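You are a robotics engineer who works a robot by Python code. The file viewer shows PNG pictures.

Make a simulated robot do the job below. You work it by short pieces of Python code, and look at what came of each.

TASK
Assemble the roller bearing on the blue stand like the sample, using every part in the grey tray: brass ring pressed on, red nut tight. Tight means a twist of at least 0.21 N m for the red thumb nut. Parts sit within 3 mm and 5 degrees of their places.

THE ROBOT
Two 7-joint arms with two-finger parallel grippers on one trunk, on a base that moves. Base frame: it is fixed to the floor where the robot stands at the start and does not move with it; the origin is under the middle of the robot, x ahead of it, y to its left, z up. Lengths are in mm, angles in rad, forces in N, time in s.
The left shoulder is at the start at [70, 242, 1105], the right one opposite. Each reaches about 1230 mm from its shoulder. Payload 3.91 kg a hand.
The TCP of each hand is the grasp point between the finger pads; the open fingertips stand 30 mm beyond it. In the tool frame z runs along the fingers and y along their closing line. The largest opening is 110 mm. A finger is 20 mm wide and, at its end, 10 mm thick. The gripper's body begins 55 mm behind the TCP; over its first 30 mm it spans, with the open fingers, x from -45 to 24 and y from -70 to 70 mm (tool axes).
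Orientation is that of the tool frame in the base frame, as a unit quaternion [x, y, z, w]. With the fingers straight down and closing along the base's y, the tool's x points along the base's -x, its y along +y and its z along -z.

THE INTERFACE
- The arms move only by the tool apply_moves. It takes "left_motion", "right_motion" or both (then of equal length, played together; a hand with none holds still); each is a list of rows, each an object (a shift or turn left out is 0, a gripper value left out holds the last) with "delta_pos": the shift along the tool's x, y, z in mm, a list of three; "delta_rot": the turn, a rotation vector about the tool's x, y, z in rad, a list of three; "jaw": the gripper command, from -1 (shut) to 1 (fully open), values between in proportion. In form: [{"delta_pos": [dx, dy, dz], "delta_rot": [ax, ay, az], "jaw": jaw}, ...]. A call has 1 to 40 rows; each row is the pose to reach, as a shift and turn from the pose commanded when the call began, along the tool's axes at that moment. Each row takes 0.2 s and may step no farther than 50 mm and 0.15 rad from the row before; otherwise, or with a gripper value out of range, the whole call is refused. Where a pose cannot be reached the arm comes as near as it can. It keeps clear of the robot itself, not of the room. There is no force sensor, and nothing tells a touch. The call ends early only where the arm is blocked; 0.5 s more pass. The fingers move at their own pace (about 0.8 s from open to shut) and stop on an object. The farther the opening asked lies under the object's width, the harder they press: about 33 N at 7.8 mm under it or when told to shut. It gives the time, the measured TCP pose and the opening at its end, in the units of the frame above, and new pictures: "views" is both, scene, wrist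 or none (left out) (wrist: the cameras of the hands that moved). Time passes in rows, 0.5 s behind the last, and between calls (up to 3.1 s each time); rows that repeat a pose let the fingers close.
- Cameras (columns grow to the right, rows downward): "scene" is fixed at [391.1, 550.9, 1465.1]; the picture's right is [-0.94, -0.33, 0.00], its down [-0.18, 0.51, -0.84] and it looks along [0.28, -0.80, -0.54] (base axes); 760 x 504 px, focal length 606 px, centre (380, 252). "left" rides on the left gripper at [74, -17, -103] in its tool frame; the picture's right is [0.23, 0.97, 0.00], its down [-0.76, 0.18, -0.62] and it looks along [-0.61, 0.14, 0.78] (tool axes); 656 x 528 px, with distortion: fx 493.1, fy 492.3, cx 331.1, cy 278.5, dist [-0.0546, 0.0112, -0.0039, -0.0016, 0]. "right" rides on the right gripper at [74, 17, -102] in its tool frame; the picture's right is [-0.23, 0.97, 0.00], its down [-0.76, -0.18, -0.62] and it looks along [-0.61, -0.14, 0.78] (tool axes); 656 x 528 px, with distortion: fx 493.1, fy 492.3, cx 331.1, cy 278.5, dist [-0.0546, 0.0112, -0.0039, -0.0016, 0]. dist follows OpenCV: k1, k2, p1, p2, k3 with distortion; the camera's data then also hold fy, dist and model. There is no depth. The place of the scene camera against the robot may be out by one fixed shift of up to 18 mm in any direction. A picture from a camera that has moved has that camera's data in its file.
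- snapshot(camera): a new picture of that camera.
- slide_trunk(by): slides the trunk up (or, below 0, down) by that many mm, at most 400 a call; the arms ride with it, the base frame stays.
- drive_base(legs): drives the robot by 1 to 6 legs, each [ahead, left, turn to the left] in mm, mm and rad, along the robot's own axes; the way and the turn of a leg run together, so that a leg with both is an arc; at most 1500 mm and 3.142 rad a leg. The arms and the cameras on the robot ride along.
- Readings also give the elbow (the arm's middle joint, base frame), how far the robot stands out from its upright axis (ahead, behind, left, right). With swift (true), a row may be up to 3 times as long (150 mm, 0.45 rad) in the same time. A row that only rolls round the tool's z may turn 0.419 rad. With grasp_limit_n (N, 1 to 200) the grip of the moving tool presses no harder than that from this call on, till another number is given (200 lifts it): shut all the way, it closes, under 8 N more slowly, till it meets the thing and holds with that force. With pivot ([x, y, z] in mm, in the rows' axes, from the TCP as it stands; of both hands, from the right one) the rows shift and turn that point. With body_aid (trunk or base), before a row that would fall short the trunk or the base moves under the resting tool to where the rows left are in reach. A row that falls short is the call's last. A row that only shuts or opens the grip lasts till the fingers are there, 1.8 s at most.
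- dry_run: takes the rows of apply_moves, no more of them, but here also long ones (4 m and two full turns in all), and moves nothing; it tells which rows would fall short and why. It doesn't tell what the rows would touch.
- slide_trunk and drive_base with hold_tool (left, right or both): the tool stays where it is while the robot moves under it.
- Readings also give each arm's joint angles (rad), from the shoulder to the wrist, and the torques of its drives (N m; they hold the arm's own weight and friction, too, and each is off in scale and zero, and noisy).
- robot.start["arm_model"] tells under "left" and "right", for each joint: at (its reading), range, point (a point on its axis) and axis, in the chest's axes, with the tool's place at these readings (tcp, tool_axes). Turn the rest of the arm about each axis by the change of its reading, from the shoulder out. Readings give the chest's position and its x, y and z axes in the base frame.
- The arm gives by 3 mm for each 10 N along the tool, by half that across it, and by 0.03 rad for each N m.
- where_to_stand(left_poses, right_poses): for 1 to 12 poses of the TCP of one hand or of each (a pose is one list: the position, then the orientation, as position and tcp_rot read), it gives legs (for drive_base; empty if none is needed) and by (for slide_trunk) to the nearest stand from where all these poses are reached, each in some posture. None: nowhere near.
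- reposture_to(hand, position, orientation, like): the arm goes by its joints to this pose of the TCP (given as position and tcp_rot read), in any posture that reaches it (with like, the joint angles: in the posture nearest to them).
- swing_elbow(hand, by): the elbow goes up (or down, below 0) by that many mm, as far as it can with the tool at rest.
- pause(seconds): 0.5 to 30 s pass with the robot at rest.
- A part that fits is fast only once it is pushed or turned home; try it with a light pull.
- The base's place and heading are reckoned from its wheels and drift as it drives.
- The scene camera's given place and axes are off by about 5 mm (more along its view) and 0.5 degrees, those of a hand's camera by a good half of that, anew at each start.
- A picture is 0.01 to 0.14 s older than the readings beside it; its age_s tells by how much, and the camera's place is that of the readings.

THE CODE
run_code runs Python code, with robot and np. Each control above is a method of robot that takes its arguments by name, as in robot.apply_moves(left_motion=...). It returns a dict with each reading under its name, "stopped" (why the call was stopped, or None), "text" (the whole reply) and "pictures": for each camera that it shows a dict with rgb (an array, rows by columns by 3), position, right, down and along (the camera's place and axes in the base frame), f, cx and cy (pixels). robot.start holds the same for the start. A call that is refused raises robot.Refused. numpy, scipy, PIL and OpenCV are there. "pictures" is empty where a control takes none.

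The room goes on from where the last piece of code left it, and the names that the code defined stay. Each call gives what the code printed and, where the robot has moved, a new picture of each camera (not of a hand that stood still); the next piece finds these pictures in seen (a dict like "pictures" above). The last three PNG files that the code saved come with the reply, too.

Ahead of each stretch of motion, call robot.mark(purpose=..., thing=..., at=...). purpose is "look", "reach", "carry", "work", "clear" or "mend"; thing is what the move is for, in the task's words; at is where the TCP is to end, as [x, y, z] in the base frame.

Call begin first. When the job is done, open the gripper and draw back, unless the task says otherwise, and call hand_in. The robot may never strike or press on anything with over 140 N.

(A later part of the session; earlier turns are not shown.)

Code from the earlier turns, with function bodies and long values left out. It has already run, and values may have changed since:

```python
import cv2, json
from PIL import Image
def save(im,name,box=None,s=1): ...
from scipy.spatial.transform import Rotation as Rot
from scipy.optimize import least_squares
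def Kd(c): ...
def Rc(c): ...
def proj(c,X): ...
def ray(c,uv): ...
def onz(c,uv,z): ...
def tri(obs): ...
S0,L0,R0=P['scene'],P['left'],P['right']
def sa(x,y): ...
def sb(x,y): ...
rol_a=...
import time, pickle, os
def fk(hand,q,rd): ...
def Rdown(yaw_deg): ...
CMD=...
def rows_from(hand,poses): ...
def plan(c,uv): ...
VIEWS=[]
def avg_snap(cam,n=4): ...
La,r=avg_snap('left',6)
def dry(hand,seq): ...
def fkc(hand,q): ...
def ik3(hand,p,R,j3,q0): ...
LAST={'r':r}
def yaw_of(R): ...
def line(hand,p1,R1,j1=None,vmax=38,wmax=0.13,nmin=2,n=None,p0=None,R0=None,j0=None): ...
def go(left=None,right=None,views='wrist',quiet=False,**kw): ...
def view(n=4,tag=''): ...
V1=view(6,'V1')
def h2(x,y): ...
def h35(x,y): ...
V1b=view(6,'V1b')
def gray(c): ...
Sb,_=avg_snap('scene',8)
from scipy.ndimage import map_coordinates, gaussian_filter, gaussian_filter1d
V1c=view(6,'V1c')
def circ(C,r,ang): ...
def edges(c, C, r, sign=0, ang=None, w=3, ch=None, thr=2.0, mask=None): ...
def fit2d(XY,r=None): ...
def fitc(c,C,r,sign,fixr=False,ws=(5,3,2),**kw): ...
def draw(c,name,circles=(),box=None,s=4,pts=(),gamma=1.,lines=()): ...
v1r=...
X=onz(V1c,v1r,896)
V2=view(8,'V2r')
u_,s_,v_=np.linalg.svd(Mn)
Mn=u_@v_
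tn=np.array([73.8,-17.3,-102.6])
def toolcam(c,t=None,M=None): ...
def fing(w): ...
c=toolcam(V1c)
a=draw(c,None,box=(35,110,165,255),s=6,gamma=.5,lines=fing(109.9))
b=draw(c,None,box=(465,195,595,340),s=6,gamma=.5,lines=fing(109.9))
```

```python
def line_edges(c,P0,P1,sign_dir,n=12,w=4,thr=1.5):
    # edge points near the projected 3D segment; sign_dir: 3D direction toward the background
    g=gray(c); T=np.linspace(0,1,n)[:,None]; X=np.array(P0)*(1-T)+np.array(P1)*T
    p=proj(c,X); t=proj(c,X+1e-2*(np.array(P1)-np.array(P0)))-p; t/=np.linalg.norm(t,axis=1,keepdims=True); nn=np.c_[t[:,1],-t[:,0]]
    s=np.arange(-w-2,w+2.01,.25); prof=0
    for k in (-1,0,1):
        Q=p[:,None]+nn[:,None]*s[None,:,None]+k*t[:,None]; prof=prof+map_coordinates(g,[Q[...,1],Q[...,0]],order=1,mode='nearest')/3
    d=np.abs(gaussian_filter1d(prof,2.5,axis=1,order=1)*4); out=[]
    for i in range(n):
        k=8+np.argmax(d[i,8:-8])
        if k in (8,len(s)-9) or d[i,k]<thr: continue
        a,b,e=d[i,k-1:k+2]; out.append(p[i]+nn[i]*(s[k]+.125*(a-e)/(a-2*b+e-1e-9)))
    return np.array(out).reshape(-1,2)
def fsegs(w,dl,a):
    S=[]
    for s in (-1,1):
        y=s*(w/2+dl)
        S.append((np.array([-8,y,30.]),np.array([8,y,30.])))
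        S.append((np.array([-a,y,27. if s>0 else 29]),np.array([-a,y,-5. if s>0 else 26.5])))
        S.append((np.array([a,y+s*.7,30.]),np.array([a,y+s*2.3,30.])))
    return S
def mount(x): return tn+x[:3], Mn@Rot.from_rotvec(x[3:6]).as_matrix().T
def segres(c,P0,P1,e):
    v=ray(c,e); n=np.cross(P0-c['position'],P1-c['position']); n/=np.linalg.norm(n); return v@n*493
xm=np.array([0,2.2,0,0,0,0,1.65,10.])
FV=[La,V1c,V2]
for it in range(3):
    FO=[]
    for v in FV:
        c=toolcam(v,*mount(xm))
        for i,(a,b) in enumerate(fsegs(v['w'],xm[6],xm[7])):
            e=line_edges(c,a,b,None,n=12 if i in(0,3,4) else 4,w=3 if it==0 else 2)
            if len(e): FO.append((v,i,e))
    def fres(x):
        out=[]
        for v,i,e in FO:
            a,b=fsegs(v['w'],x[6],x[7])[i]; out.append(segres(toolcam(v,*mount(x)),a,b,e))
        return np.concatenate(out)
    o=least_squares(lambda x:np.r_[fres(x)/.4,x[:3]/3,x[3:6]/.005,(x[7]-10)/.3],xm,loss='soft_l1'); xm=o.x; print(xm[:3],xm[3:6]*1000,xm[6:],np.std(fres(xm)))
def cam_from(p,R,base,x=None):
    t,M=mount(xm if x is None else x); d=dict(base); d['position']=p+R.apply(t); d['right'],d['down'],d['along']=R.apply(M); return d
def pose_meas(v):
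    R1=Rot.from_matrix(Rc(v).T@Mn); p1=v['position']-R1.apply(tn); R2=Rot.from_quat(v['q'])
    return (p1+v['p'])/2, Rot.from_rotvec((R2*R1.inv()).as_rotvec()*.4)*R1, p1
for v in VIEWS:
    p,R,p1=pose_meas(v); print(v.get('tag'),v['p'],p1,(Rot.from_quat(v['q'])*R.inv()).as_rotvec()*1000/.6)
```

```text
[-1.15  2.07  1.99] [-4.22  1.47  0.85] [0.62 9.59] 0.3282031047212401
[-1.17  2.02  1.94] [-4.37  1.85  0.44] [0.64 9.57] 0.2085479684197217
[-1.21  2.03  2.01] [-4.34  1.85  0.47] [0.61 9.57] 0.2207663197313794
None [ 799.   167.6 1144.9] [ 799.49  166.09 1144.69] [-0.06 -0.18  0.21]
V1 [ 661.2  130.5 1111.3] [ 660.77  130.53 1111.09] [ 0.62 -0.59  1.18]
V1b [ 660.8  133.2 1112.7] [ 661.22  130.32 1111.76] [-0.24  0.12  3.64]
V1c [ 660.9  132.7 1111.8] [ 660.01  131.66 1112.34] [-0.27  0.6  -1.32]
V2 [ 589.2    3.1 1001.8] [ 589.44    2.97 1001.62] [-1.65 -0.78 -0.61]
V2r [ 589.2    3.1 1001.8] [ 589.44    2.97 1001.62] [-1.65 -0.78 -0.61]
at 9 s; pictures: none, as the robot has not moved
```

```python
# ---- bundle adjustment over circles
class BA:
    def __init__(s):
        s.par={}; s.prior={}; s.views=[]; s.circ={}; s.obs=[]
    def add_view(s,name,v,sp=.7,sr=.0012,pose=None):
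        p,R=pose_meas(v)[:2] if pose is None else pose
        s.views.append(name); s.par['v'+name]=np.zeros(6); s.prior['v'+name]=(np.zeros(6),np.array([sp]*3+[sr]*3)); s.__dict__.setdefault('V',{})[name]=(v,p,R)
    def pose(s,name,par=None):
        par=par or s.par; v,p,R=s.V[name]; x=par['v'+name]; return p+x[:3],Rot.from_rotvec(x[3:])*R
    def cam(s,name,par=None):
        par=par or s.par; p,R=s.pose(name,par); return cam_from(p,R,s.V[name][0],par['m'])
    def C(s,cn,par=None):
        par=par or s.par; xy,z,r=s.circ[cn][:3]; return np.r_[par[xy],par[z][0]],par[r][0]
    def add_circ(s,cn,xy,z,r,sign,init=None,**kw):
        s.circ[cn]=(xy,z,r,sign,kw)
        if init is not None:
            for k,val in zip((xy,z,r),(init[:2],[init[2]],[init[3]])):
                if k not in s.par: s.par[k]=np.array(val,float)
    def detect(s,pairs,w=3):
        s.obs=[]
        for pr in pairs:
            vn,cn=pr[:2]; kw=dict(s.circ[cn][4]); wt=kw.pop('wt',1.)
            if len(pr)>2: kw.update(pr[2])
            sign=kw.pop('sign',s.circ[cn][3])
            c=s.cam(vn); C,r=s.C(cn); e,A=edges(c,C,r,sign,w=w,mask=freemask(s.V[vn][0]),**kw)
            if len(e)>=6:
                K,d=Kd(c); n=cv2.undistortPointsIter(e.reshape(-1,1,2),K,d,None,None,(3,50,1e-9)).reshape(-1,2)
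                s.obs.append((vn,cn,np.c_[n,np.ones(len(n))],wt,e))
    def res(s,par):
        out=[]; cams={}
        for vn,cn,n,wt,e in s.obs:
            if vn not in cams:
                p,R=s.pose(vn,par); t,M=mount(par['m']); cams[vn]=(p+R.apply(t),R.apply(M))
            o,M=cams[vn]; C,r=s.C(cn,par); v=n@M; t=(C[2]-o[2])/v[:,2]; X=o[:2]+v[:,:2]*t[:,None]
            out.append((np.linalg.norm(X-C[:2],axis=1)-r)*493/t*wt)
        return out
    def solve(s,free=None,extra=None,sig=.6):
        keys=[k for k in s.par if free is None or free(k)]; sizes=[len(s.par[k]) for k in keys]
        def un(x):
            d=dict(s.par); i=0
            for k,n in zip(keys,sizes): d[k]=x[i:i+n]; i+=n
            return d
        def f(x):
            d=un(x); r=np.concatenate(s.res(d)); r=np.sign(r)*np.sqrt(.16*np.log1p(r*r/.16))/sig
            pr=[(d[k]-m)/sd for k,(m,sd) in s.prior.items() if k in keys]
            return np.concatenate([r]+pr+([extra(d)] if extra else []))
        o=least_squares(f,np.concatenate([s.par[k] for k in keys]),x_scale='jac',max_nfev=40); s.par=un(o.x)
        try: sd=np.sqrt(np.diag(np.linalg.pinv(o.jac.T@o.jac))); s.sd=un(sd)
        except Exception: pass
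def freemask(v):
    if 'mask' in v: return v['mask']
    c=toolcam(v,*mount(xm)); m=np.ones((528,656),np.uint8); w=v['w']
    cv2.fillPoly(m,[np.array([[0,309],[330,358],[656,402],[656,528],[0,528]],np.int32)],0)
    for s in (-1,1):
        for (z0,z1,th) in ((30.5,0,11.5),(10,-45,19)):
            X=[[x,s*(w/2+y),z] for x in(-10.7,10.7) for y in(-.3,th) for z in (z0,z1)]
            cv2.fillConvexPoly(m,cv2.convexHull(np.round(proj(c,X)).astype(np.int32)),0)
    v['mask']=cv2.erode(m,np.ones((5,5),np.uint8))>0; return v['mask']
B=BA(); B.par['m']=xm.copy(); B.prior['m']=(np.array([0,0,0,0,0,0,1,10.]),np.array([3,3,3,.005,.005,.005,2,.3]))
B.add_view('0',La); B.add_view('1',V1c,sp=.5,sr=.0008,pose=(np.array([660.8,131.4,1111.8]),Rot.concatenate([pose_meas(v)[1] for v in (V1,V1b,V1c)]).mean())); B.add_view('2',V2)
c0,c1,c2=[B.cam(k) for k in '012']
def rdet(c,uv,z):
    X=onz(c,uv,z)[0]; return X
print(tri([(c0,h35(665,159)),(c1,h2(691,553))]),tri([(c1,h2(26,283)),(c2,h2(553,581))]),tri([(c1,h2(542,480)),(c2,h2(1236,578))]),tri([(c1,h2(316,553)),(c2,h2(935,756))]))
print(tri([(c1,proj(V1c,[590.76,2.3,900])),(c2,h2(690,214))]))
```

```text
(array([824.52,  80.98, 900.7 ]), [0.20204881370221012, 0.20204881370219666]) (array([633.5, -82.8, 903.4]), [0.37328898307862646, 0.37328898307861647]) (array([768.81,  42.08, 903.19]), [0.31676287541292375, 0.31676287541287834]) (array([767.13, -58.28, 902.56]), [0.09202207367905736, 0.092022073678916])
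(array([592.61,  11.67, 908.3 ]), [1.9235640009345905, 1.9235640009346435])
at 9 s; pictures: none, as the robot has not moved
```

```python
zr=902.5
RL={'a':(c1,h2(26,283)),'b':(c1,h2(708,251)),'c':(c1,h2(814,394)),'d':(c1,h2(542,480)),'e':(c1,h2(316,553)),'f':(c1,h2(248,623)),'g':(c1,h2(456,601)),'h':(c1,h2(503,579)),'i':(c1,h2(691,553)),'j':(c1,h2(756,533)),'k':(c2,h2(717,537)),'l':(c2,h2(695,703))}
A40=np.linspace(0,2*np.pi,24,endpoint=False)
for k,(c,uv) in RL.items():
    X=onz(c,uv,zr)[0]; B.add_circ('r'+k,'xy'+k,'zr','rr',-1,init=[X[0],X[1],zr,6.5],ang=A40,wt=.8)
A80=np.linspace(0,2*np.pi,60,endpoint=False)
X=onz(c1,proj(V1c,[590.76,2.3,900]),908)[0]
B.add_circ('io','xyI','zI','rIo',-1,init=[X[0],X[1],908,32],ang=A80); B.add_circ('ii','xyI','zI','rIi',1,init=[X[0],X[1],908,28.2],ang=A80)
X=onz(c1,proj(V1c,[627.46,121.64,900]),908)[0]
B.add_circ('oo','xyO','zO','rOo',-1,init=[X[0],X[1],908,54],ang=A80); B.add_circ('oi','xyO','zO','rOi',1,init=[X[0],X[1],908,50],ang=A80)
X=onz(c1,h2(745,644),892)[0]
YB=(1,.5,-1.5)
B.add_circ('bo','xyB','zB','rBo',-1,init=[X[0],X[1],892,44.5],ang=A80,ch=YB); B.add_circ('bi','xyB','zB','rBi',1,init=[X[0],X[1],892,38],ang=A80,ch=YB)
X=onz(c1,h2(538,686),901)[0]
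B.add_circ('no','xyN','zN','rN',-1,init=[X[0],X[1],901,15],ang=A40,ch=(1,-.5,-.5),wt=.3); B.add_circ('ni','xyN','zN','rNi',1,init=[X[0],X[1],901,4.8],ang=A40,ch=(1,0,0),wt=.7)
X=onz(c1,h2(360,296),886)[0]
B.add_circ('wo','xyW','zW','rW',1,init=[X[0],X[1],886,31],ang=A80,wt=.5)
def show(vn,name,s=2,box=None,names=None,gamma=.8):
    draw(B.cam(vn),name,[B.C(k) for k in (names or B.circ) if (B.C(k)[0]-B.cam(vn)['position'])@B.cam(vn)['along']>50],s=s,box=box,gamma=gamma)
show('0','a.png'); show('1','b.png'); show('2','c.png')
```

```text
at 9 s; pictures: a.png, b.png, c.png
```

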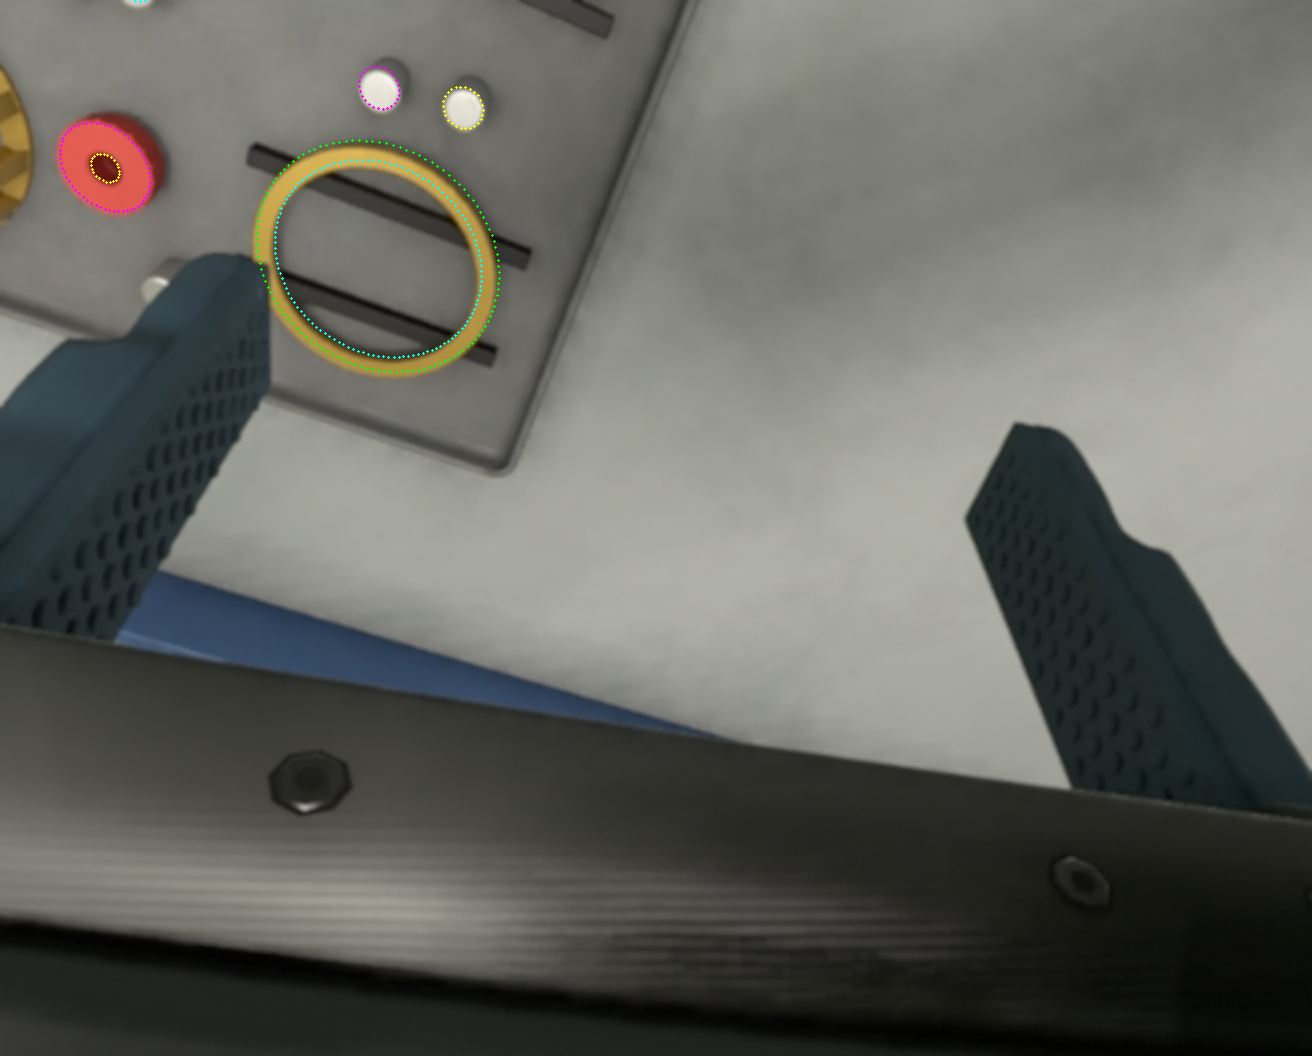

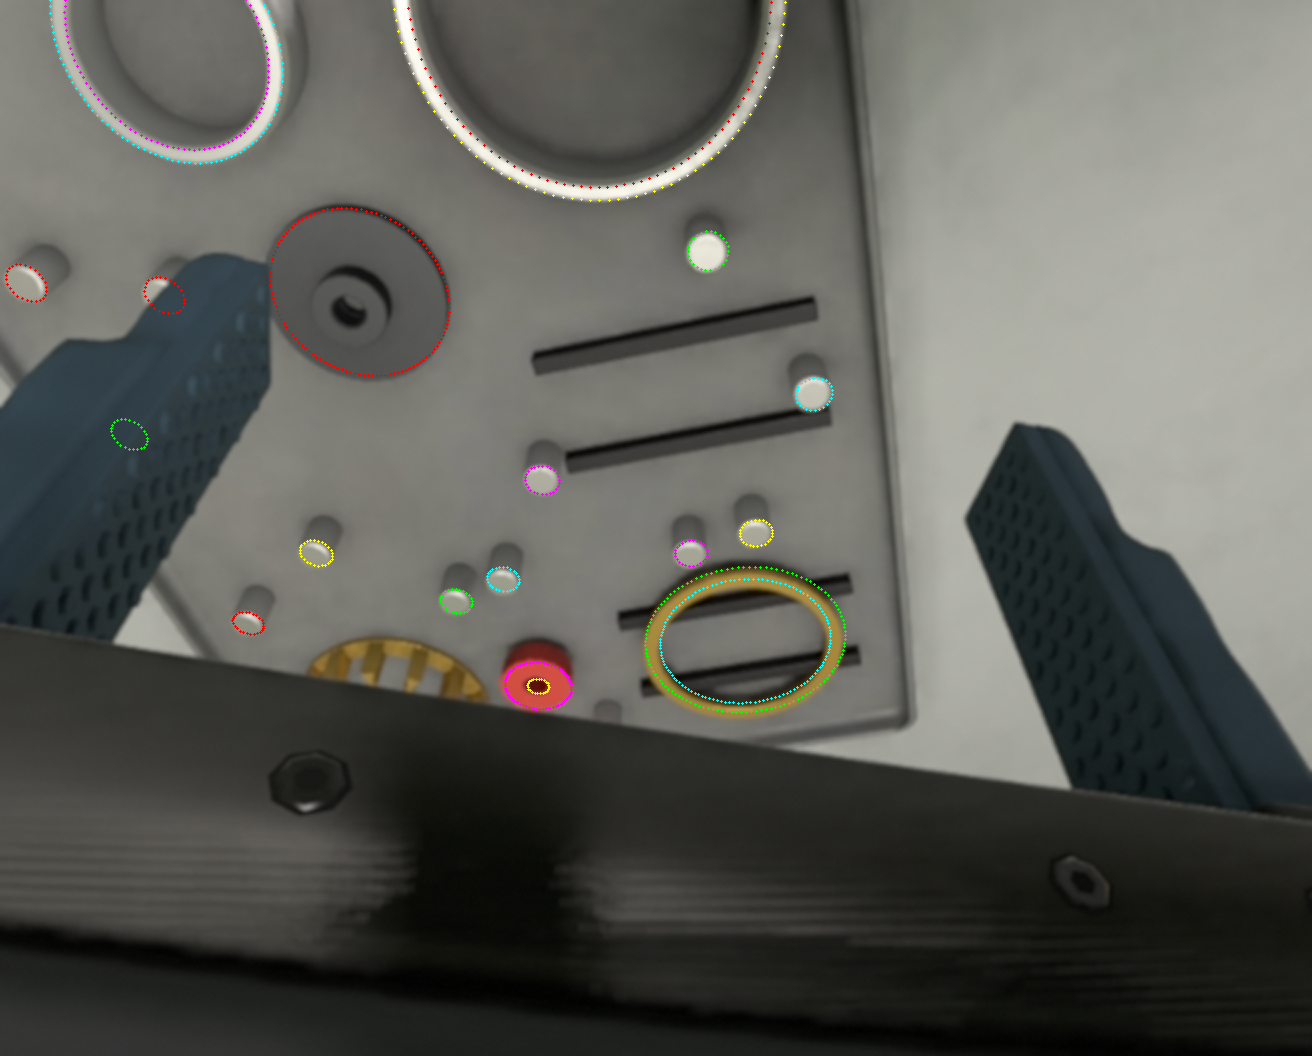

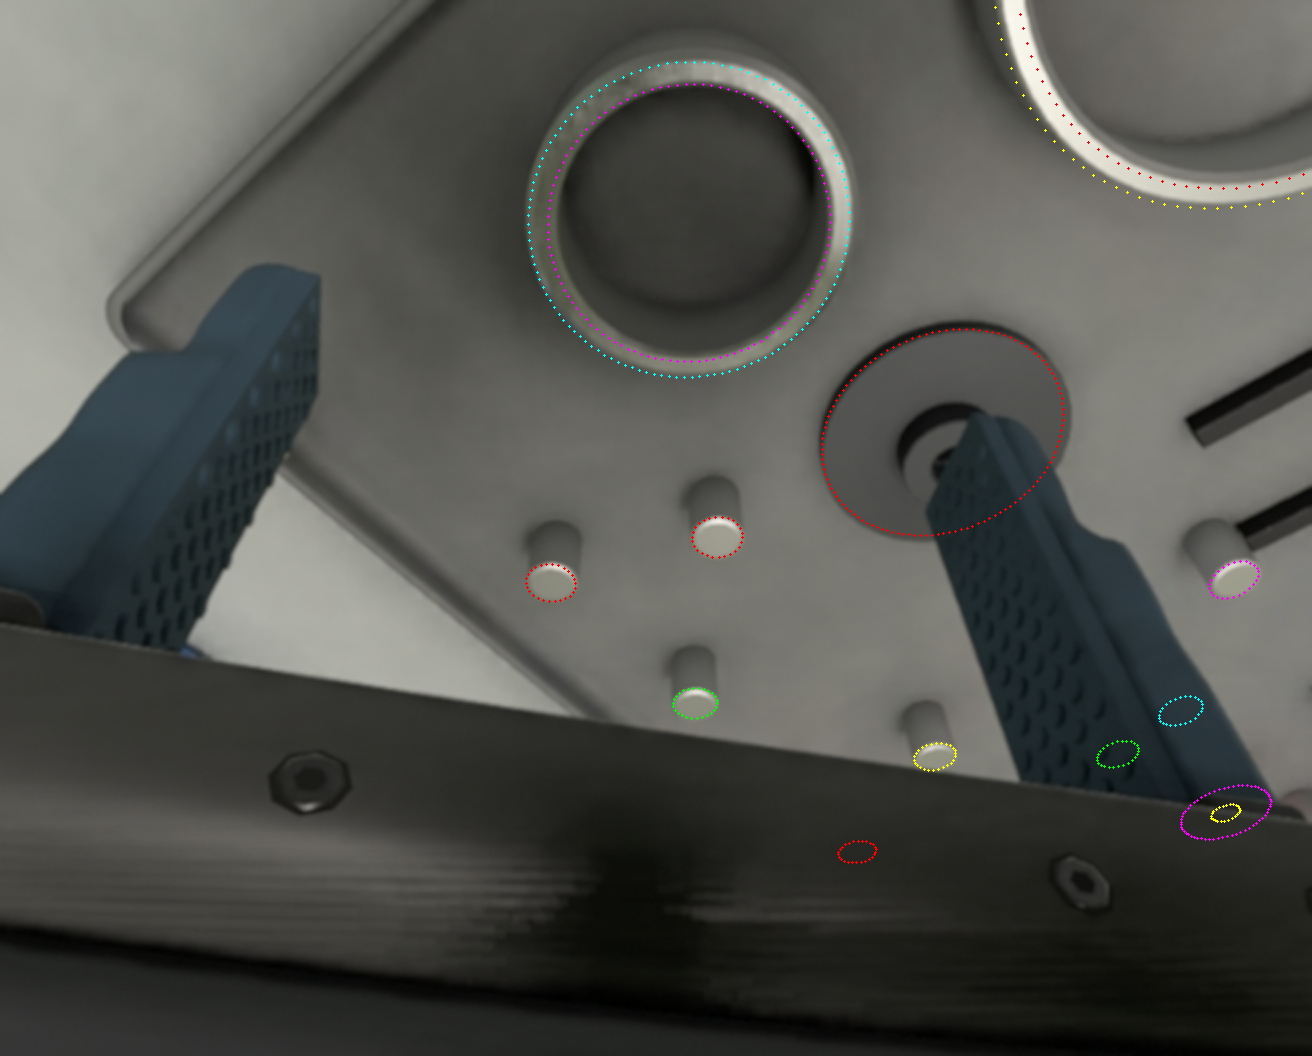

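```python
pairs=[('0',k) for k in ('ri','rj','bo','bi','no','ni')]+[('1',k) for k in B.circ if k not in('rk','rl')]+[('2',k) for k in ('ra','rk','rl','re','rd','io','oo','oi','wo')]
extra=lambda d:fres(d['m'])/.6
t0=time.time()
for w in (4,2.5,2):
    B.detect(pairs,w); B.solve(extra=extra)
print(time.time()-t0)
def rep(B):
    for k in B.par:
        if k[0] in 'vm': print(k,B.par[k][:3],B.par[k][3:6]*1000,B.par[k][6:],'sd',B.sd[k][:3],B.sd[k][3:6]*1000)
        else: print(k,B.par[k],'sd',B.sd[k])
    print([(o[0],o[1],len(r),round(float(np.median(np.abs(r))),2)) for o,r in zip(B.obs,B.res(B.par))])
rep(B)
show('2','a.png',s=4,box=(240,0,656,330))
```

```text
31.66861081123352
m [-1.41  1.96  1.85] [-4.79  3.6   0.38] [0.62 9.59] sd [0.48 0.31 0.7 ] [1.53 1.98 1.03]
v0 [-0.3  -0.3  -0.13] [-0.01  0.17  0.14] [] sd [0.58 0.48 0.59] [1.12 1.15 1.12]
v1 [0.21 0.38 0.01] [ 0.4  -0.07 -0.07] [] sd [0.39 0.4  0.4 ] [0.75 0.75 0.7 ]
v2 [-0.11 -0.45  0.1 ] [-0.41  0.23  0.05] [] sd [0.53 0.5  0.56] [1.08 1.1  0.92]
xya [633.57 -83.6 ] sd [0.62 1.14]
zr [902.55] sd [1.51]
rr [6.34] sd [0.04]
xyb [709.59 130.44] sd [0.73 0.5 ]
xyc [771.73 147.4 ] sd [0.93 0.51]
xyd [769.03  41.93] sd [0.94 0.67]
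xye [767.25 -58.62] sd [0.97 1.06]
xyf [ 788.29 -107.39] sd [1.08 1.31]
xyg [810.39 -18.56] sd [1.12 0.93]
xyh [808.13   4.84] sd [1.1  0.84]
xyi [823.39  81.18] sd [1.1 0.6]
xyj [823.07 108.56] sd [1.09 0.55]
xyk [655.22 -43.63] sd [0.65 0.96]
xyl [694.24 -91.78] sd [0.78 1.19]
xyI [593.97  10.36] sd [0.57 0.72]
zI [907.33] sd [1.5]
rIo [31.8] sd [0.16]
rIi [28.05] sd [0.14]
xyO [629.48 125.68] sd [0.59 0.46]
zO [907.71] sd [1.48]
rOo [53.73] sd [0.23]
rOi [49.89] sd [0.22]
xyB [888.99  81.65] sd [1.38 0.66]
zB [893.99] sd [1.66]
rBo [44.43] sd [0.21]
rBi [37.18] sd [0.18]
xyN [869.69 -10.72] sd [1.34 0.96]
zN [899.91] sd [1.75]
rN [16.08] sd [0.26]
rNi [5.17] sd [0.1]
xyW [684.73  10.21] sd [0.77 0.78]
zW [886.6] sd [1.67]
rW [32.66] sd [0.18]
[('0', 'ri', 24, 0.19), ('0', 'rj', 24, 0.23), ('0', 'bo', 54, 0.14), ('0', 'bi', 57, 0.19), ('0', 'no', 24, 0.04), ('0', 'ni', 24, 0.07), ('1', 'ra', 21, 0.2), ('1', 'rb', 24, 0.24), ('1', 'rc', 24, 0.23), ('1', 'rd', 24, 0.14), ('1', 're', 24, 0.17), ('1', 'rf', 24, 0.21), ('1', 'rg', 24, 0.26), ('1', 'rh', 24, 0.17), ('1', 'ri', 24, 0.34), ('1', 'rj', 24, 0.18), ('1', 'io', 37, 0.06), ('1', 'ii', 38, 0.07), ('1', 'oo', 30, 0.13), ('1', 'oi', 30, 0.1), ('1', 'bo', 60, 0.22), ('1', 'bi', 60, 0.61), ('1', 'no', 14, 0.04), ('1', 'ni', 22, 0.13), ('1', 'wo', 50, 0.18), ('2', 'ra', 24, 0.08), ('2', 'rk', 24, 0.15), ('2', 'rl', 19, 0.11), ('2', 're', 7, 0.25), ('2', 'rd', 24, 0.18), ('2', 'io', 42, 0.14), ('2', 'oo', 15, 0.16), ('2', 'oi', 15, 0.16), ('2', 'wo', 45, 0.31)]
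at 9 s; pictures: a.png
```

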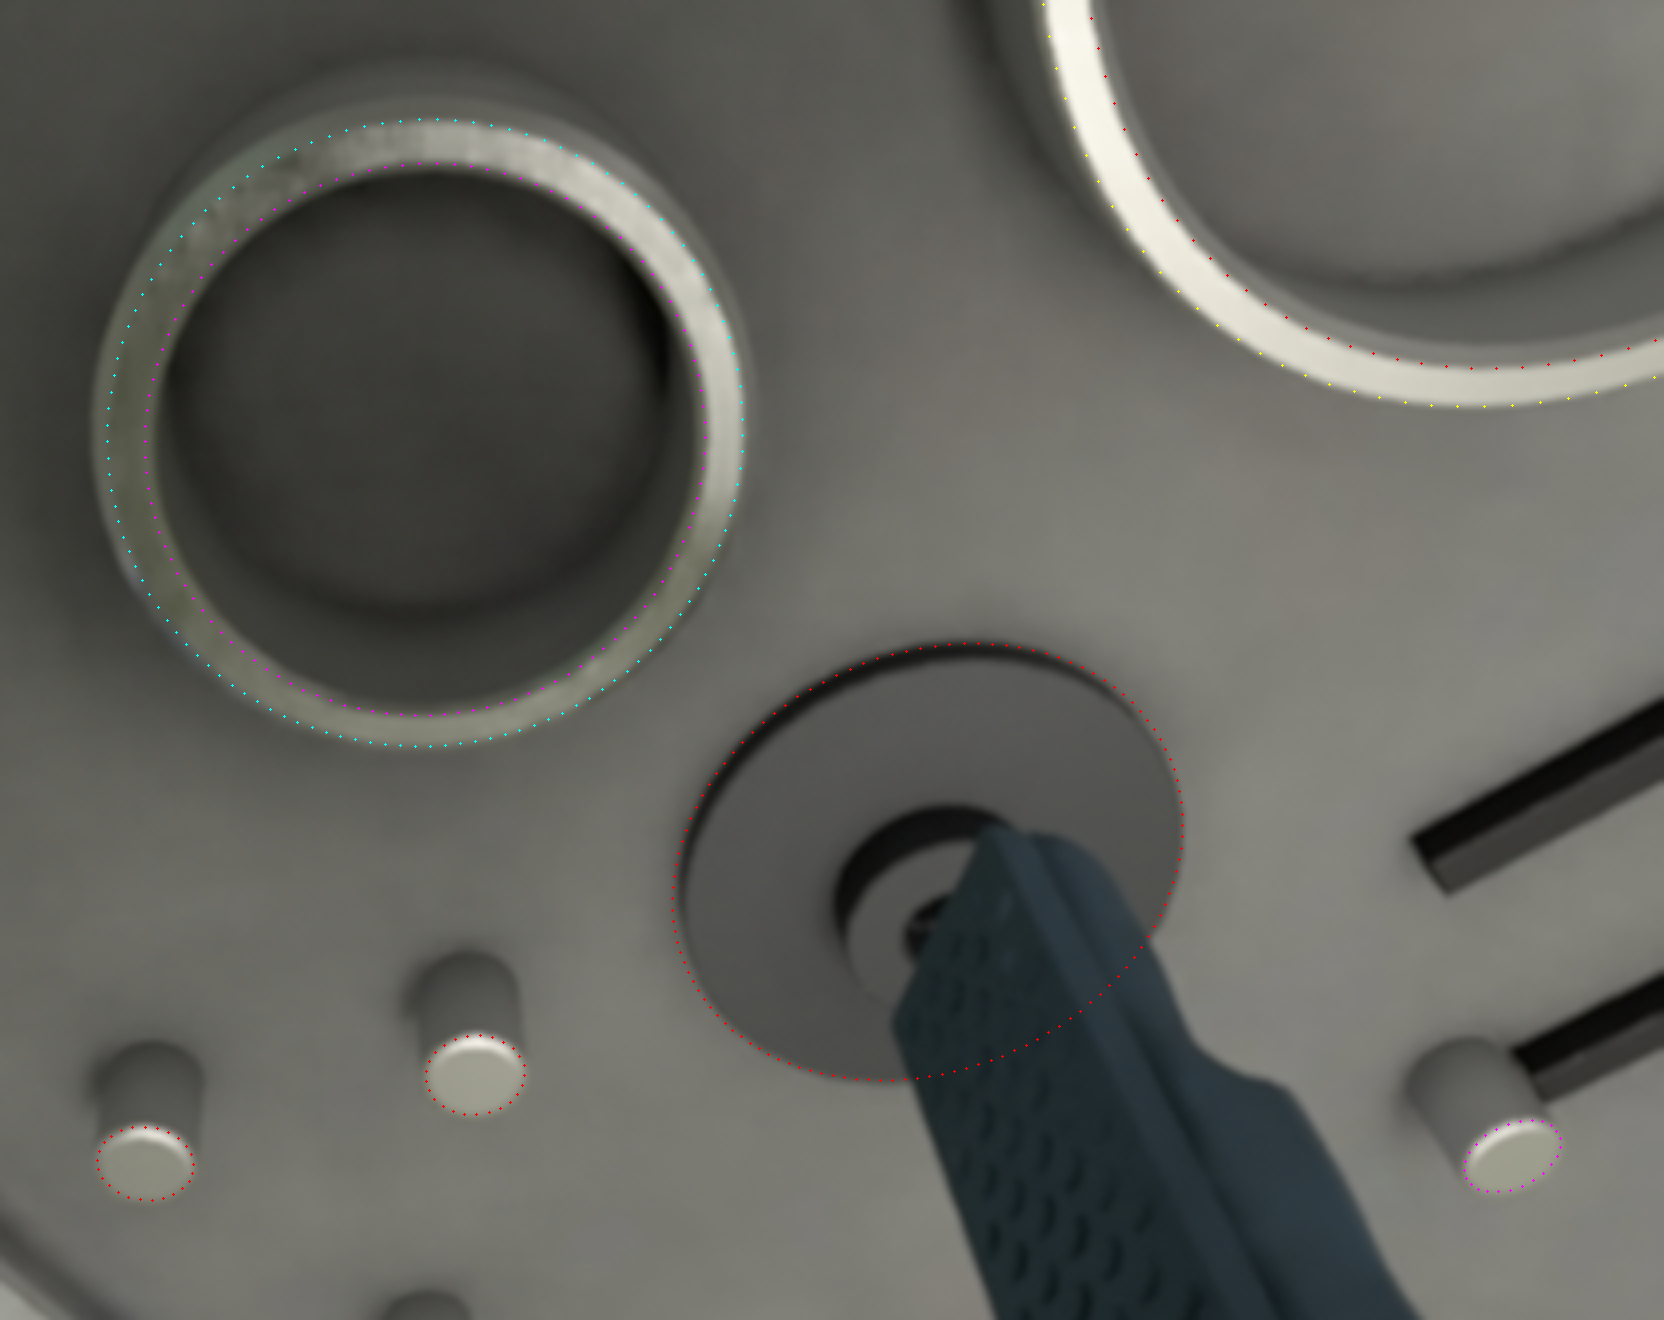

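```python
xm=B.par['m'].copy()
CMD['left'][0]=CMD['left'][0]+np.array([0,-2.7,1.8])
def jaw(w): return float(np.clip(w/55.-1,-1,1))
def go(left=None,right=None,views='none',quiet=False,**kw):
    a={}
    if left: a['left_motion']=rows_from('left',left)
    if right: a['right_motion']=rows_from('right',right)
    if views!='none': a['views']=views
    r=robot.apply_moves(**a,**kw)
    for h,s in (('left',left),('right',right)):
        if s:
            js=[x[2] for x in s if x[2] is not None]
            CMD[h]=[np.array(s[-1][0],float),s[-1][1],js[-1] if js else CMD[h][2]]
    LAST['r']=r; LOG.append((CMD['left'][0].copy(),CMD['left'][1],{k:v for k,v in r.items() if k not in('pictures','text')}))
    extra=[k for k in r if k not in robot.start and 'joints allow' not in k]
    if r['stopped'] or extra: print('!!',r['text'])
    if not quiet and left:
        Rm=Rot.from_quat(r['left_tcp_rot'])
        print('t',r['time'],'pos',r['left_position'],'err',(np.array(r['left_position'])-CMD['left'][0]).round(2),'rot err mrad',((Rm*CMD['left'][1].inv()).as_rotvec()*1000).round(1),'w',r['left_width'],'\n  q',r['left_joint angles'],'tq',r['left_joint torques'],'elb',r['left_elbow'])
    return r
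LOG=[]
tgt=np.array([594.0,10.4,921]); Rg=Rdown(-60)
robot.mark(purpose='reach',thing='inner ring',at=tgt.tolist())
path=line('left',tgt,Rg,j1=jaw(82),vmax=25)
path+=[(tgt,Rg,None),(tgt,Rg,jaw(55))]
r=go(path)
```

```text
t 11.1 pos [592.9, 10.4, 921.8] err [-1.1  0.   0.8] rot err mrad [ 0.7 -2.7 -2.8] w 66.5 
  q [1.569, 0.585, -1.538, 2.15, 1.576, -1.597, 0.515] tq [44.45, -0.03, 17.54, 1.76, 0.17, -0.07, 0.04] elb [540.3, 510.3, 1103.5]
at 11 s; pictures: scene, left
```

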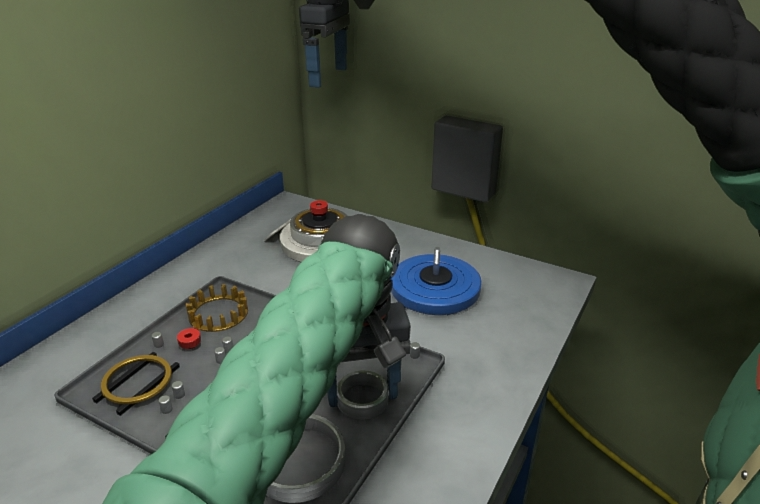

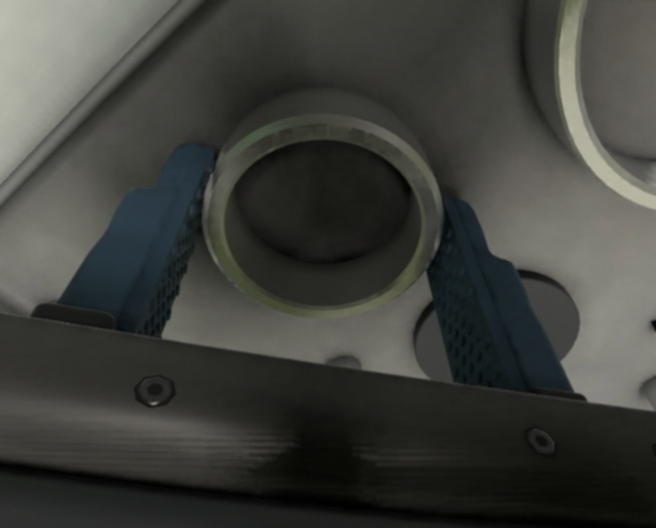

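```python
V3=view(10,'V3 inner gripped')
B.add_view('3',V3)
c3=B.cam('3')
Ci,_=B.C('io')
draw(c3,'a.png',[(Ci,31.8),(Ci,28.05),(Ci-[0,0,24],27),(Ci-[0,0,24],33.6),(Ci-[0,0,2.5],33.6),(Ci-[0,0,1],27),B.C('oo'),B.C('oi'),B.C('wo')],box=(170,0,656,350),s=3.3,gamma=.6)
# scene camera correction
names='abcdefghijkl'
sc={'a':6,'b':13,'c':12,'d':9,'e':4,'f':3,'g':1,'h':2,'i':10,'j':11,'k':7,'l':5}
Xs=np.array([B.C('r'+k)[0] for k in names]+[B.C('ni')[0],B.C('io')[0],B.C('oo')[0],B.C('bo')[0]])
us=np.array([sa(*rol_a[sc[k]]) for k in names]+[sa(450,263),sa(1056,451),sa(828,668),sa(267,415)])
def scam(base,x):
    d=dict(base); d['position']=S0['position']+x[:3]; d['right'],d['down'],d['along']=Rot.from_rotvec(x[3:]).apply(Rc(S0)); return d
o=least_squares(lambda x:np.r_[((proj(scam(S0,x),Xs)-us)/.6).ravel(),x[:3]/12,x[3:]/.009],np.zeros(6)); xs=o.x; print(xs[:3],xs[3:]*1000,np.std(o.fun))
SC=scam(Sb,xs)
def s10(x,y): return (380+(x+.5)/10-.5,235+(y+.5)/10-.5)
for z in (895,900,905):
    print(z,fitc(SC,onz(SC,s10(558,447),z)[0],73,-1,ch=(-1,0,1),ang=np.radians(np.arange(170,380,3)),ws=(3,2)))
print('rollers m,n',onz(SC,[sa(*rol_a[0]),sa(*rol_a[8])],902.5))
```

```text
[ -5.19 -15.41   4.69] [-8.04  3.91  6.31] 0.7489659773057254
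895 (array([ 574.04, -281.7 ,  895.  ]), np.float64(74.45786423231104), 69, 0.1441922464843941)
900 (array([ 572.4 , -274.58,  900.  ]), np.float64(73.81324166953756), 69, 0.14360148323450517)
905 (array([ 570.76, -267.47,  905.  ]), np.float64(73.1692802234734), 69, 0.14340992417820075)
rollers m,n [[910.17   7.16 902.5 ]
 [555.3  -96.18 902.5 ]]
at 11 s; pictures: a.png
```

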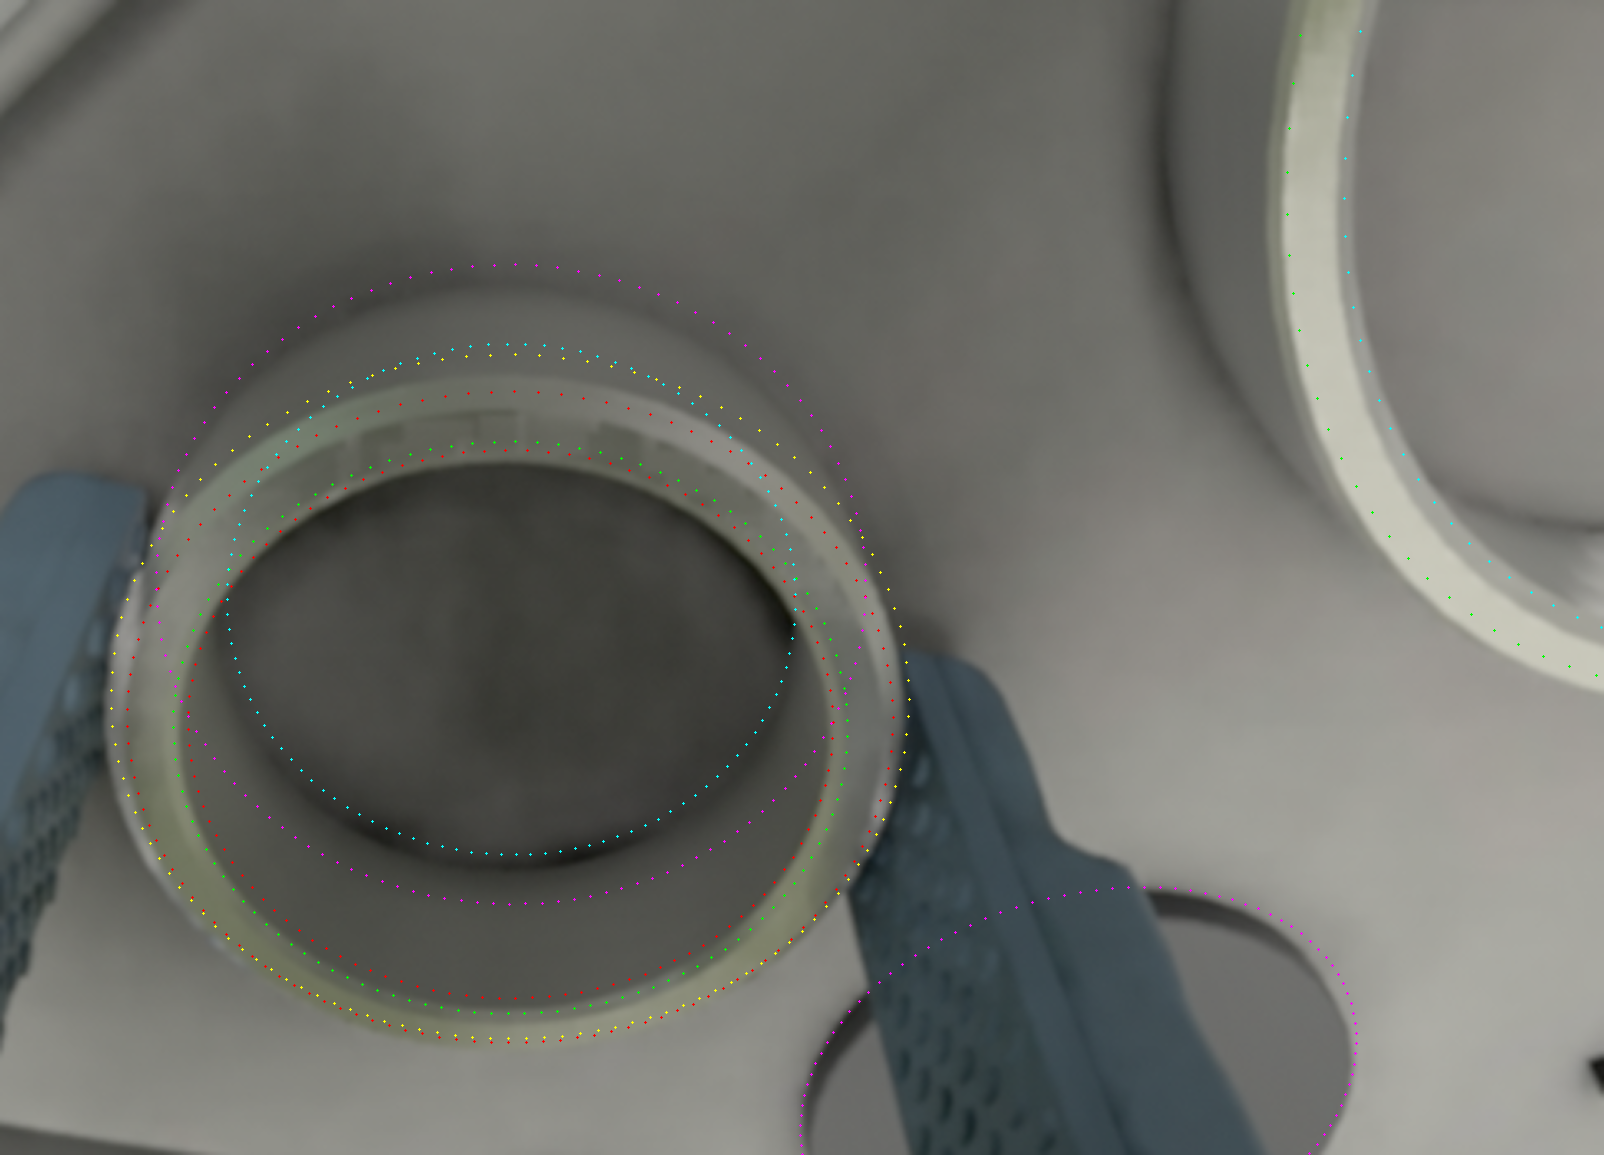

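```python
def route(pts,yaw1=None,j1=None,vmax=42,wmax=0.14,rad=40,v0=12,v1=8,acc=14,turn=(0.1,0.9),jat=0.,R1=None,start=None):
    p0,R0_,_=CMD['left'] if start is None else start
    Pw=[np.array(p0,float)]+[np.array(p,float) for p in pts]; D=[Pw[0]]
    for i in range(1,len(Pw)-1):
        a,b,c=Pw[i-1:i+2]; la,lb=np.linalg.norm(b-a),np.linalg.norm(c-b)
        ra=min(rad,la*(.75 if i==1 else .5)); rb=min(rad*1.5,lb*(.75 if i==len(Pw)-2 else .5))
        q0=b+(a-b)/la*ra; q1=b+(c-b)/lb*rb
        for t in np.linspace(0,1,15): D.append((1-t)**2*q0+2*t*(1-t)*b+t*t*q1)
    D.append(Pw[-1]); D=np.array(D); S=np.r_[0,np.cumsum(np.linalg.norm(np.diff(D,axis=0),axis=1))]; L=S[-1]
    if R1 is not None: rv=(R1*R0_.inv()).as_rotvec()
    elif yaw1 is None: rv=np.zeros(3)
    else:
        y0=yaw_of(R0_); y0=(y0+235)%360-235
        rv=np.array([0,0,np.radians(yaw1-y0)])
    ang=np.linalg.norm(rv)
    for n in range(2,41):
        k=np.arange(n); v=np.minimum(np.minimum(v0+acc*k,v1+acc*(n-1-k)),vmax).astype(float)
        if v.sum()<L: continue
        s=np.cumsum(v)/v.sum()*L; u=np.clip(((k+1)/n-turn[0])/(turn[1]-turn[0]),0,1)
        if np.max(np.diff(np.r_[0,u]))*ang<=wmax: break
    Q=np.stack([np.interp(s,S,D[:,i]) for i in range(3)],1)
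    return [(Q[i],Rot.from_rotvec(rv*u[i])*R0_,(j1 if s[i]>=jat else None)) for i in range(n)]
robot.mark(purpose='carry',thing='inner ring',at=[572,-274,940])
path=route([[594,10,990],[574,-228,1015]],yaw1=-95)
print(len(path),dry('left',path))
r=go(path)
```

```text
10 every row is in reach
t 14.2 pos [572.3, -226.2, 1014.0] err [-1.7  1.8 -1. ] rot err mrad [-2.7  2.9  3.8] w 66.5 
  q [1.663, 0.12, -1.456, 1.852, 1.686, -1.663, 0.087] tq [47.29, 1.68, 20.13, 0.19, 0.14, 0.12, -0.02] elb [608.8, 268.9, 1160.5]
at 14 s; pictures: scene, left
```

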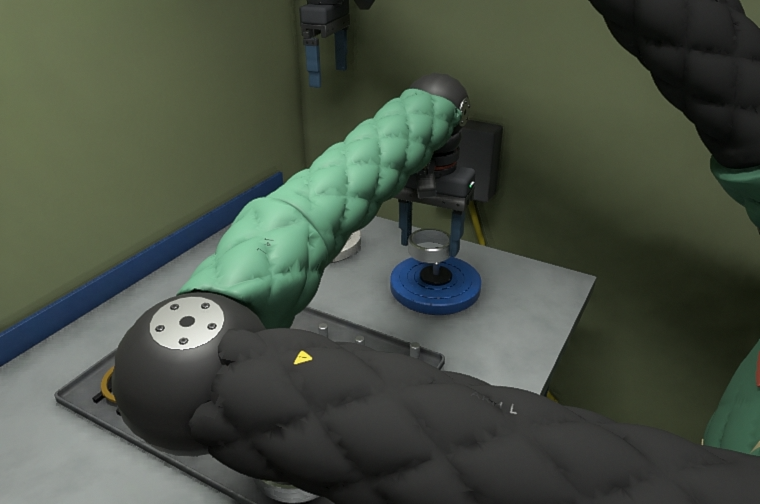

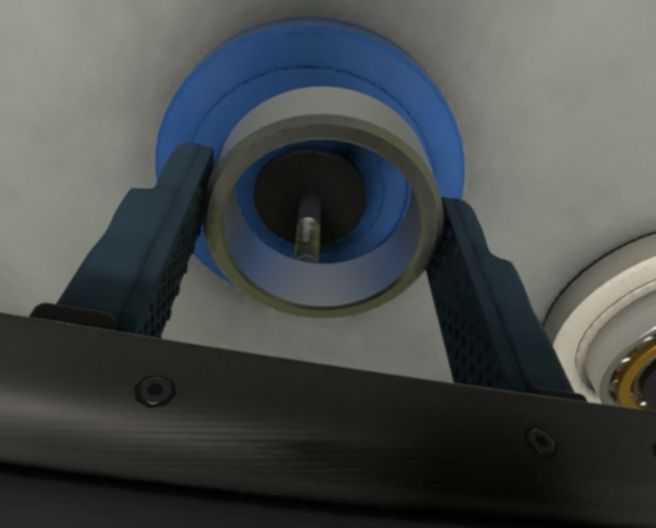

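```python
V4=view(10,'V4 stand')
B.add_view('4',V4); c4=B.cam('4')
print(pose_meas(V4)[0],pose_meas(V4)[2])
tc4=toolcam(V4,*mount(xm))
Ci=np.array([0,0,13.7])
def hand_cam(v):
    # camera in a hand frame with z up: (x,y,z)=(-xt,yt,-zt)
    return cam_from(np.zeros(3),Rdown(0),v)
h4=hand_cam(V4)
Ch=np.array([1.0,0,-13.7])
draw(h4,'a.png',[(Ch,31.2),(Ch,27.7),(Ch-[0,0,23.5],27),(Ch-[0,0,23.5],33.6),(Ch-[0,0,2.4],33.6)],box=(140,0,480,330),s=4.5,gamma=.6)
for z in (895,900,905):
    print(z,fitc(c4,[572,-274,z],74,-1,ch=(-1,0,1),ang=np.radians(np.arange(10,175,3)),ws=(10,4,2)), fitc(c4,[572,-274,z+6],26,1,ch=(-1,0,1),ws=(10,4,2)))
```

```text
[ 573.22 -227.16 1014.52] [ 574.14 -228.11 1015.04]
895 (array([ 571.82, -273.43,  895.  ]), np.float64(76.44783079723786), 55, 0.052517637661651406) (array([ 571.94, -274.47,  901.  ]), np.float64(27.747391707889875), 108, 0.11507009395898748)
900 (array([ 571.65, -270.7 ,  900.  ]), np.float64(74.71133864998117), 55, 0.05158719842631854) (array([ 571.76, -271.65,  906.  ]), np.float64(27.09989311886729), 108, 0.11297099813051226)
905 (array([ 571.47, -267.98,  905.  ]), np.float64(72.97485922786359), 55, 0.05058093233820671) (array([ 571.59, -268.82,  911.  ]), np.float64(26.452401359650324), 108, 0.11086224537089961)
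at 14 s; pictures: a.png
```

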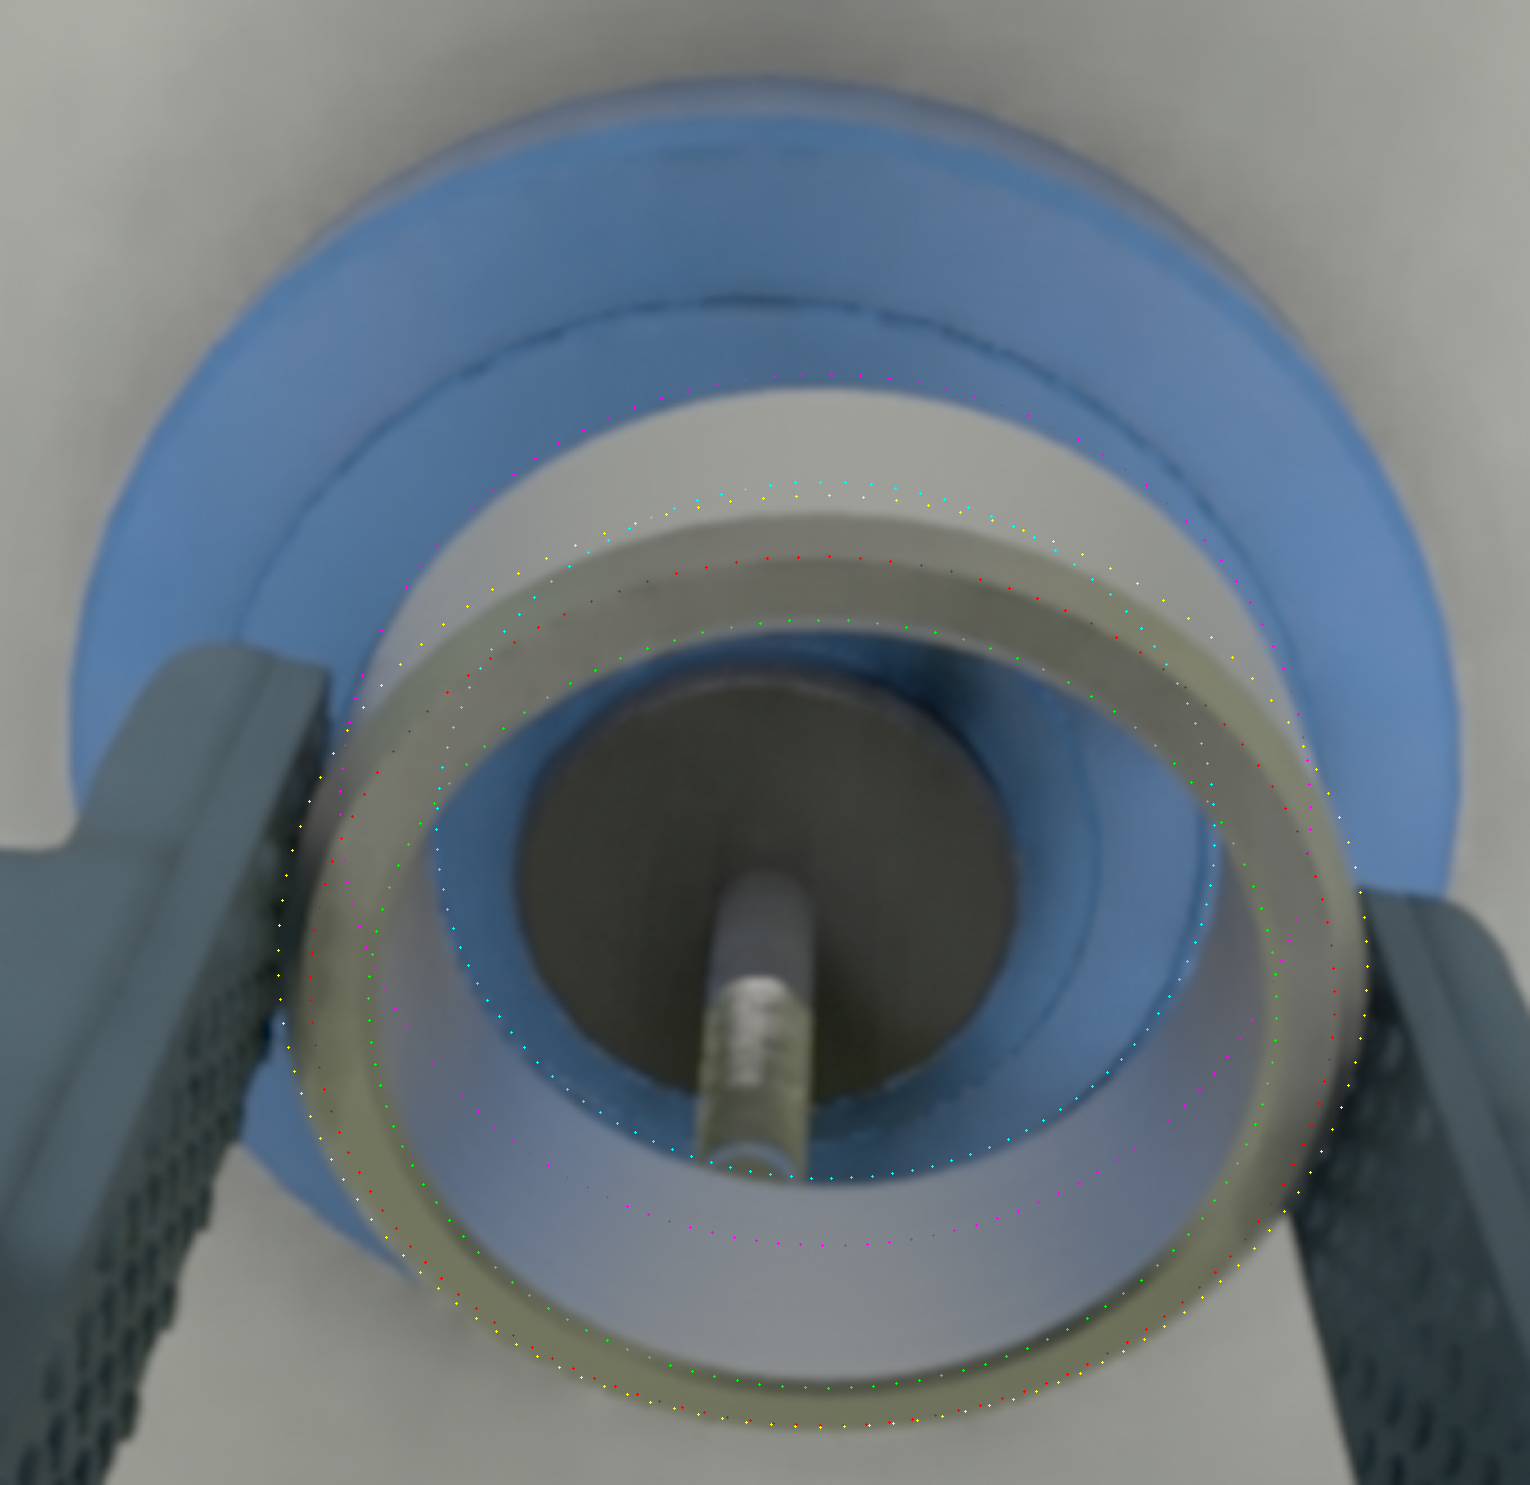

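```python
def h45(x,y): return (140+(x+.5)/4.5-.5,(y+.5)/4.5-.5)
print('stud top',tri([(c4,h45(748,1180)),(SC,s10(572,135))]),'stud foot',tri([(c4,h45(766,915)),(SC,s10(562,390))]))
robot.mark(purpose='carry',thing='inner ring',at=[571.6,-267.5,943])
path=route([[571.6,-267.5,1015],[571.6,-267.5,959]],rad=14,vmax=22)
print(np.array([p[0] for p in path]))
r=go(path)
```

```text
stud top (array([ 571.65, -267.27,  962.16]), [0.24064084208051476, 0.24064084208036804]) stud foot (array([ 571.7 , -271.  ,  910.68]), [0.0935009342975363, 0.09350093429764816])
[[ 573.4  -237.89 1015.  ]
 [ 572.3  -256.01 1014.79]
 [ 571.64 -266.88 1001.91]
 [ 571.6  -267.5   983.77]
 [ 571.6  -267.5   965.61]
 [ 571.6  -267.5   959.  ]]
t 15.9 pos [571.2, -266.6, 959.0] err [-0.4  0.9  0. ] rot err mrad [ 2.7 -2.9  3.8] w 66.5 
  q [1.613, 0.051, -1.52, 1.801, 1.613, -1.616, 0.098] tq [49.17, 0.51, 20.55, 1.02, 0.1, 0.03, 0.03] elb [610.6, 230.3, 1132.6]
at 16 s; pictures: scene, left
```

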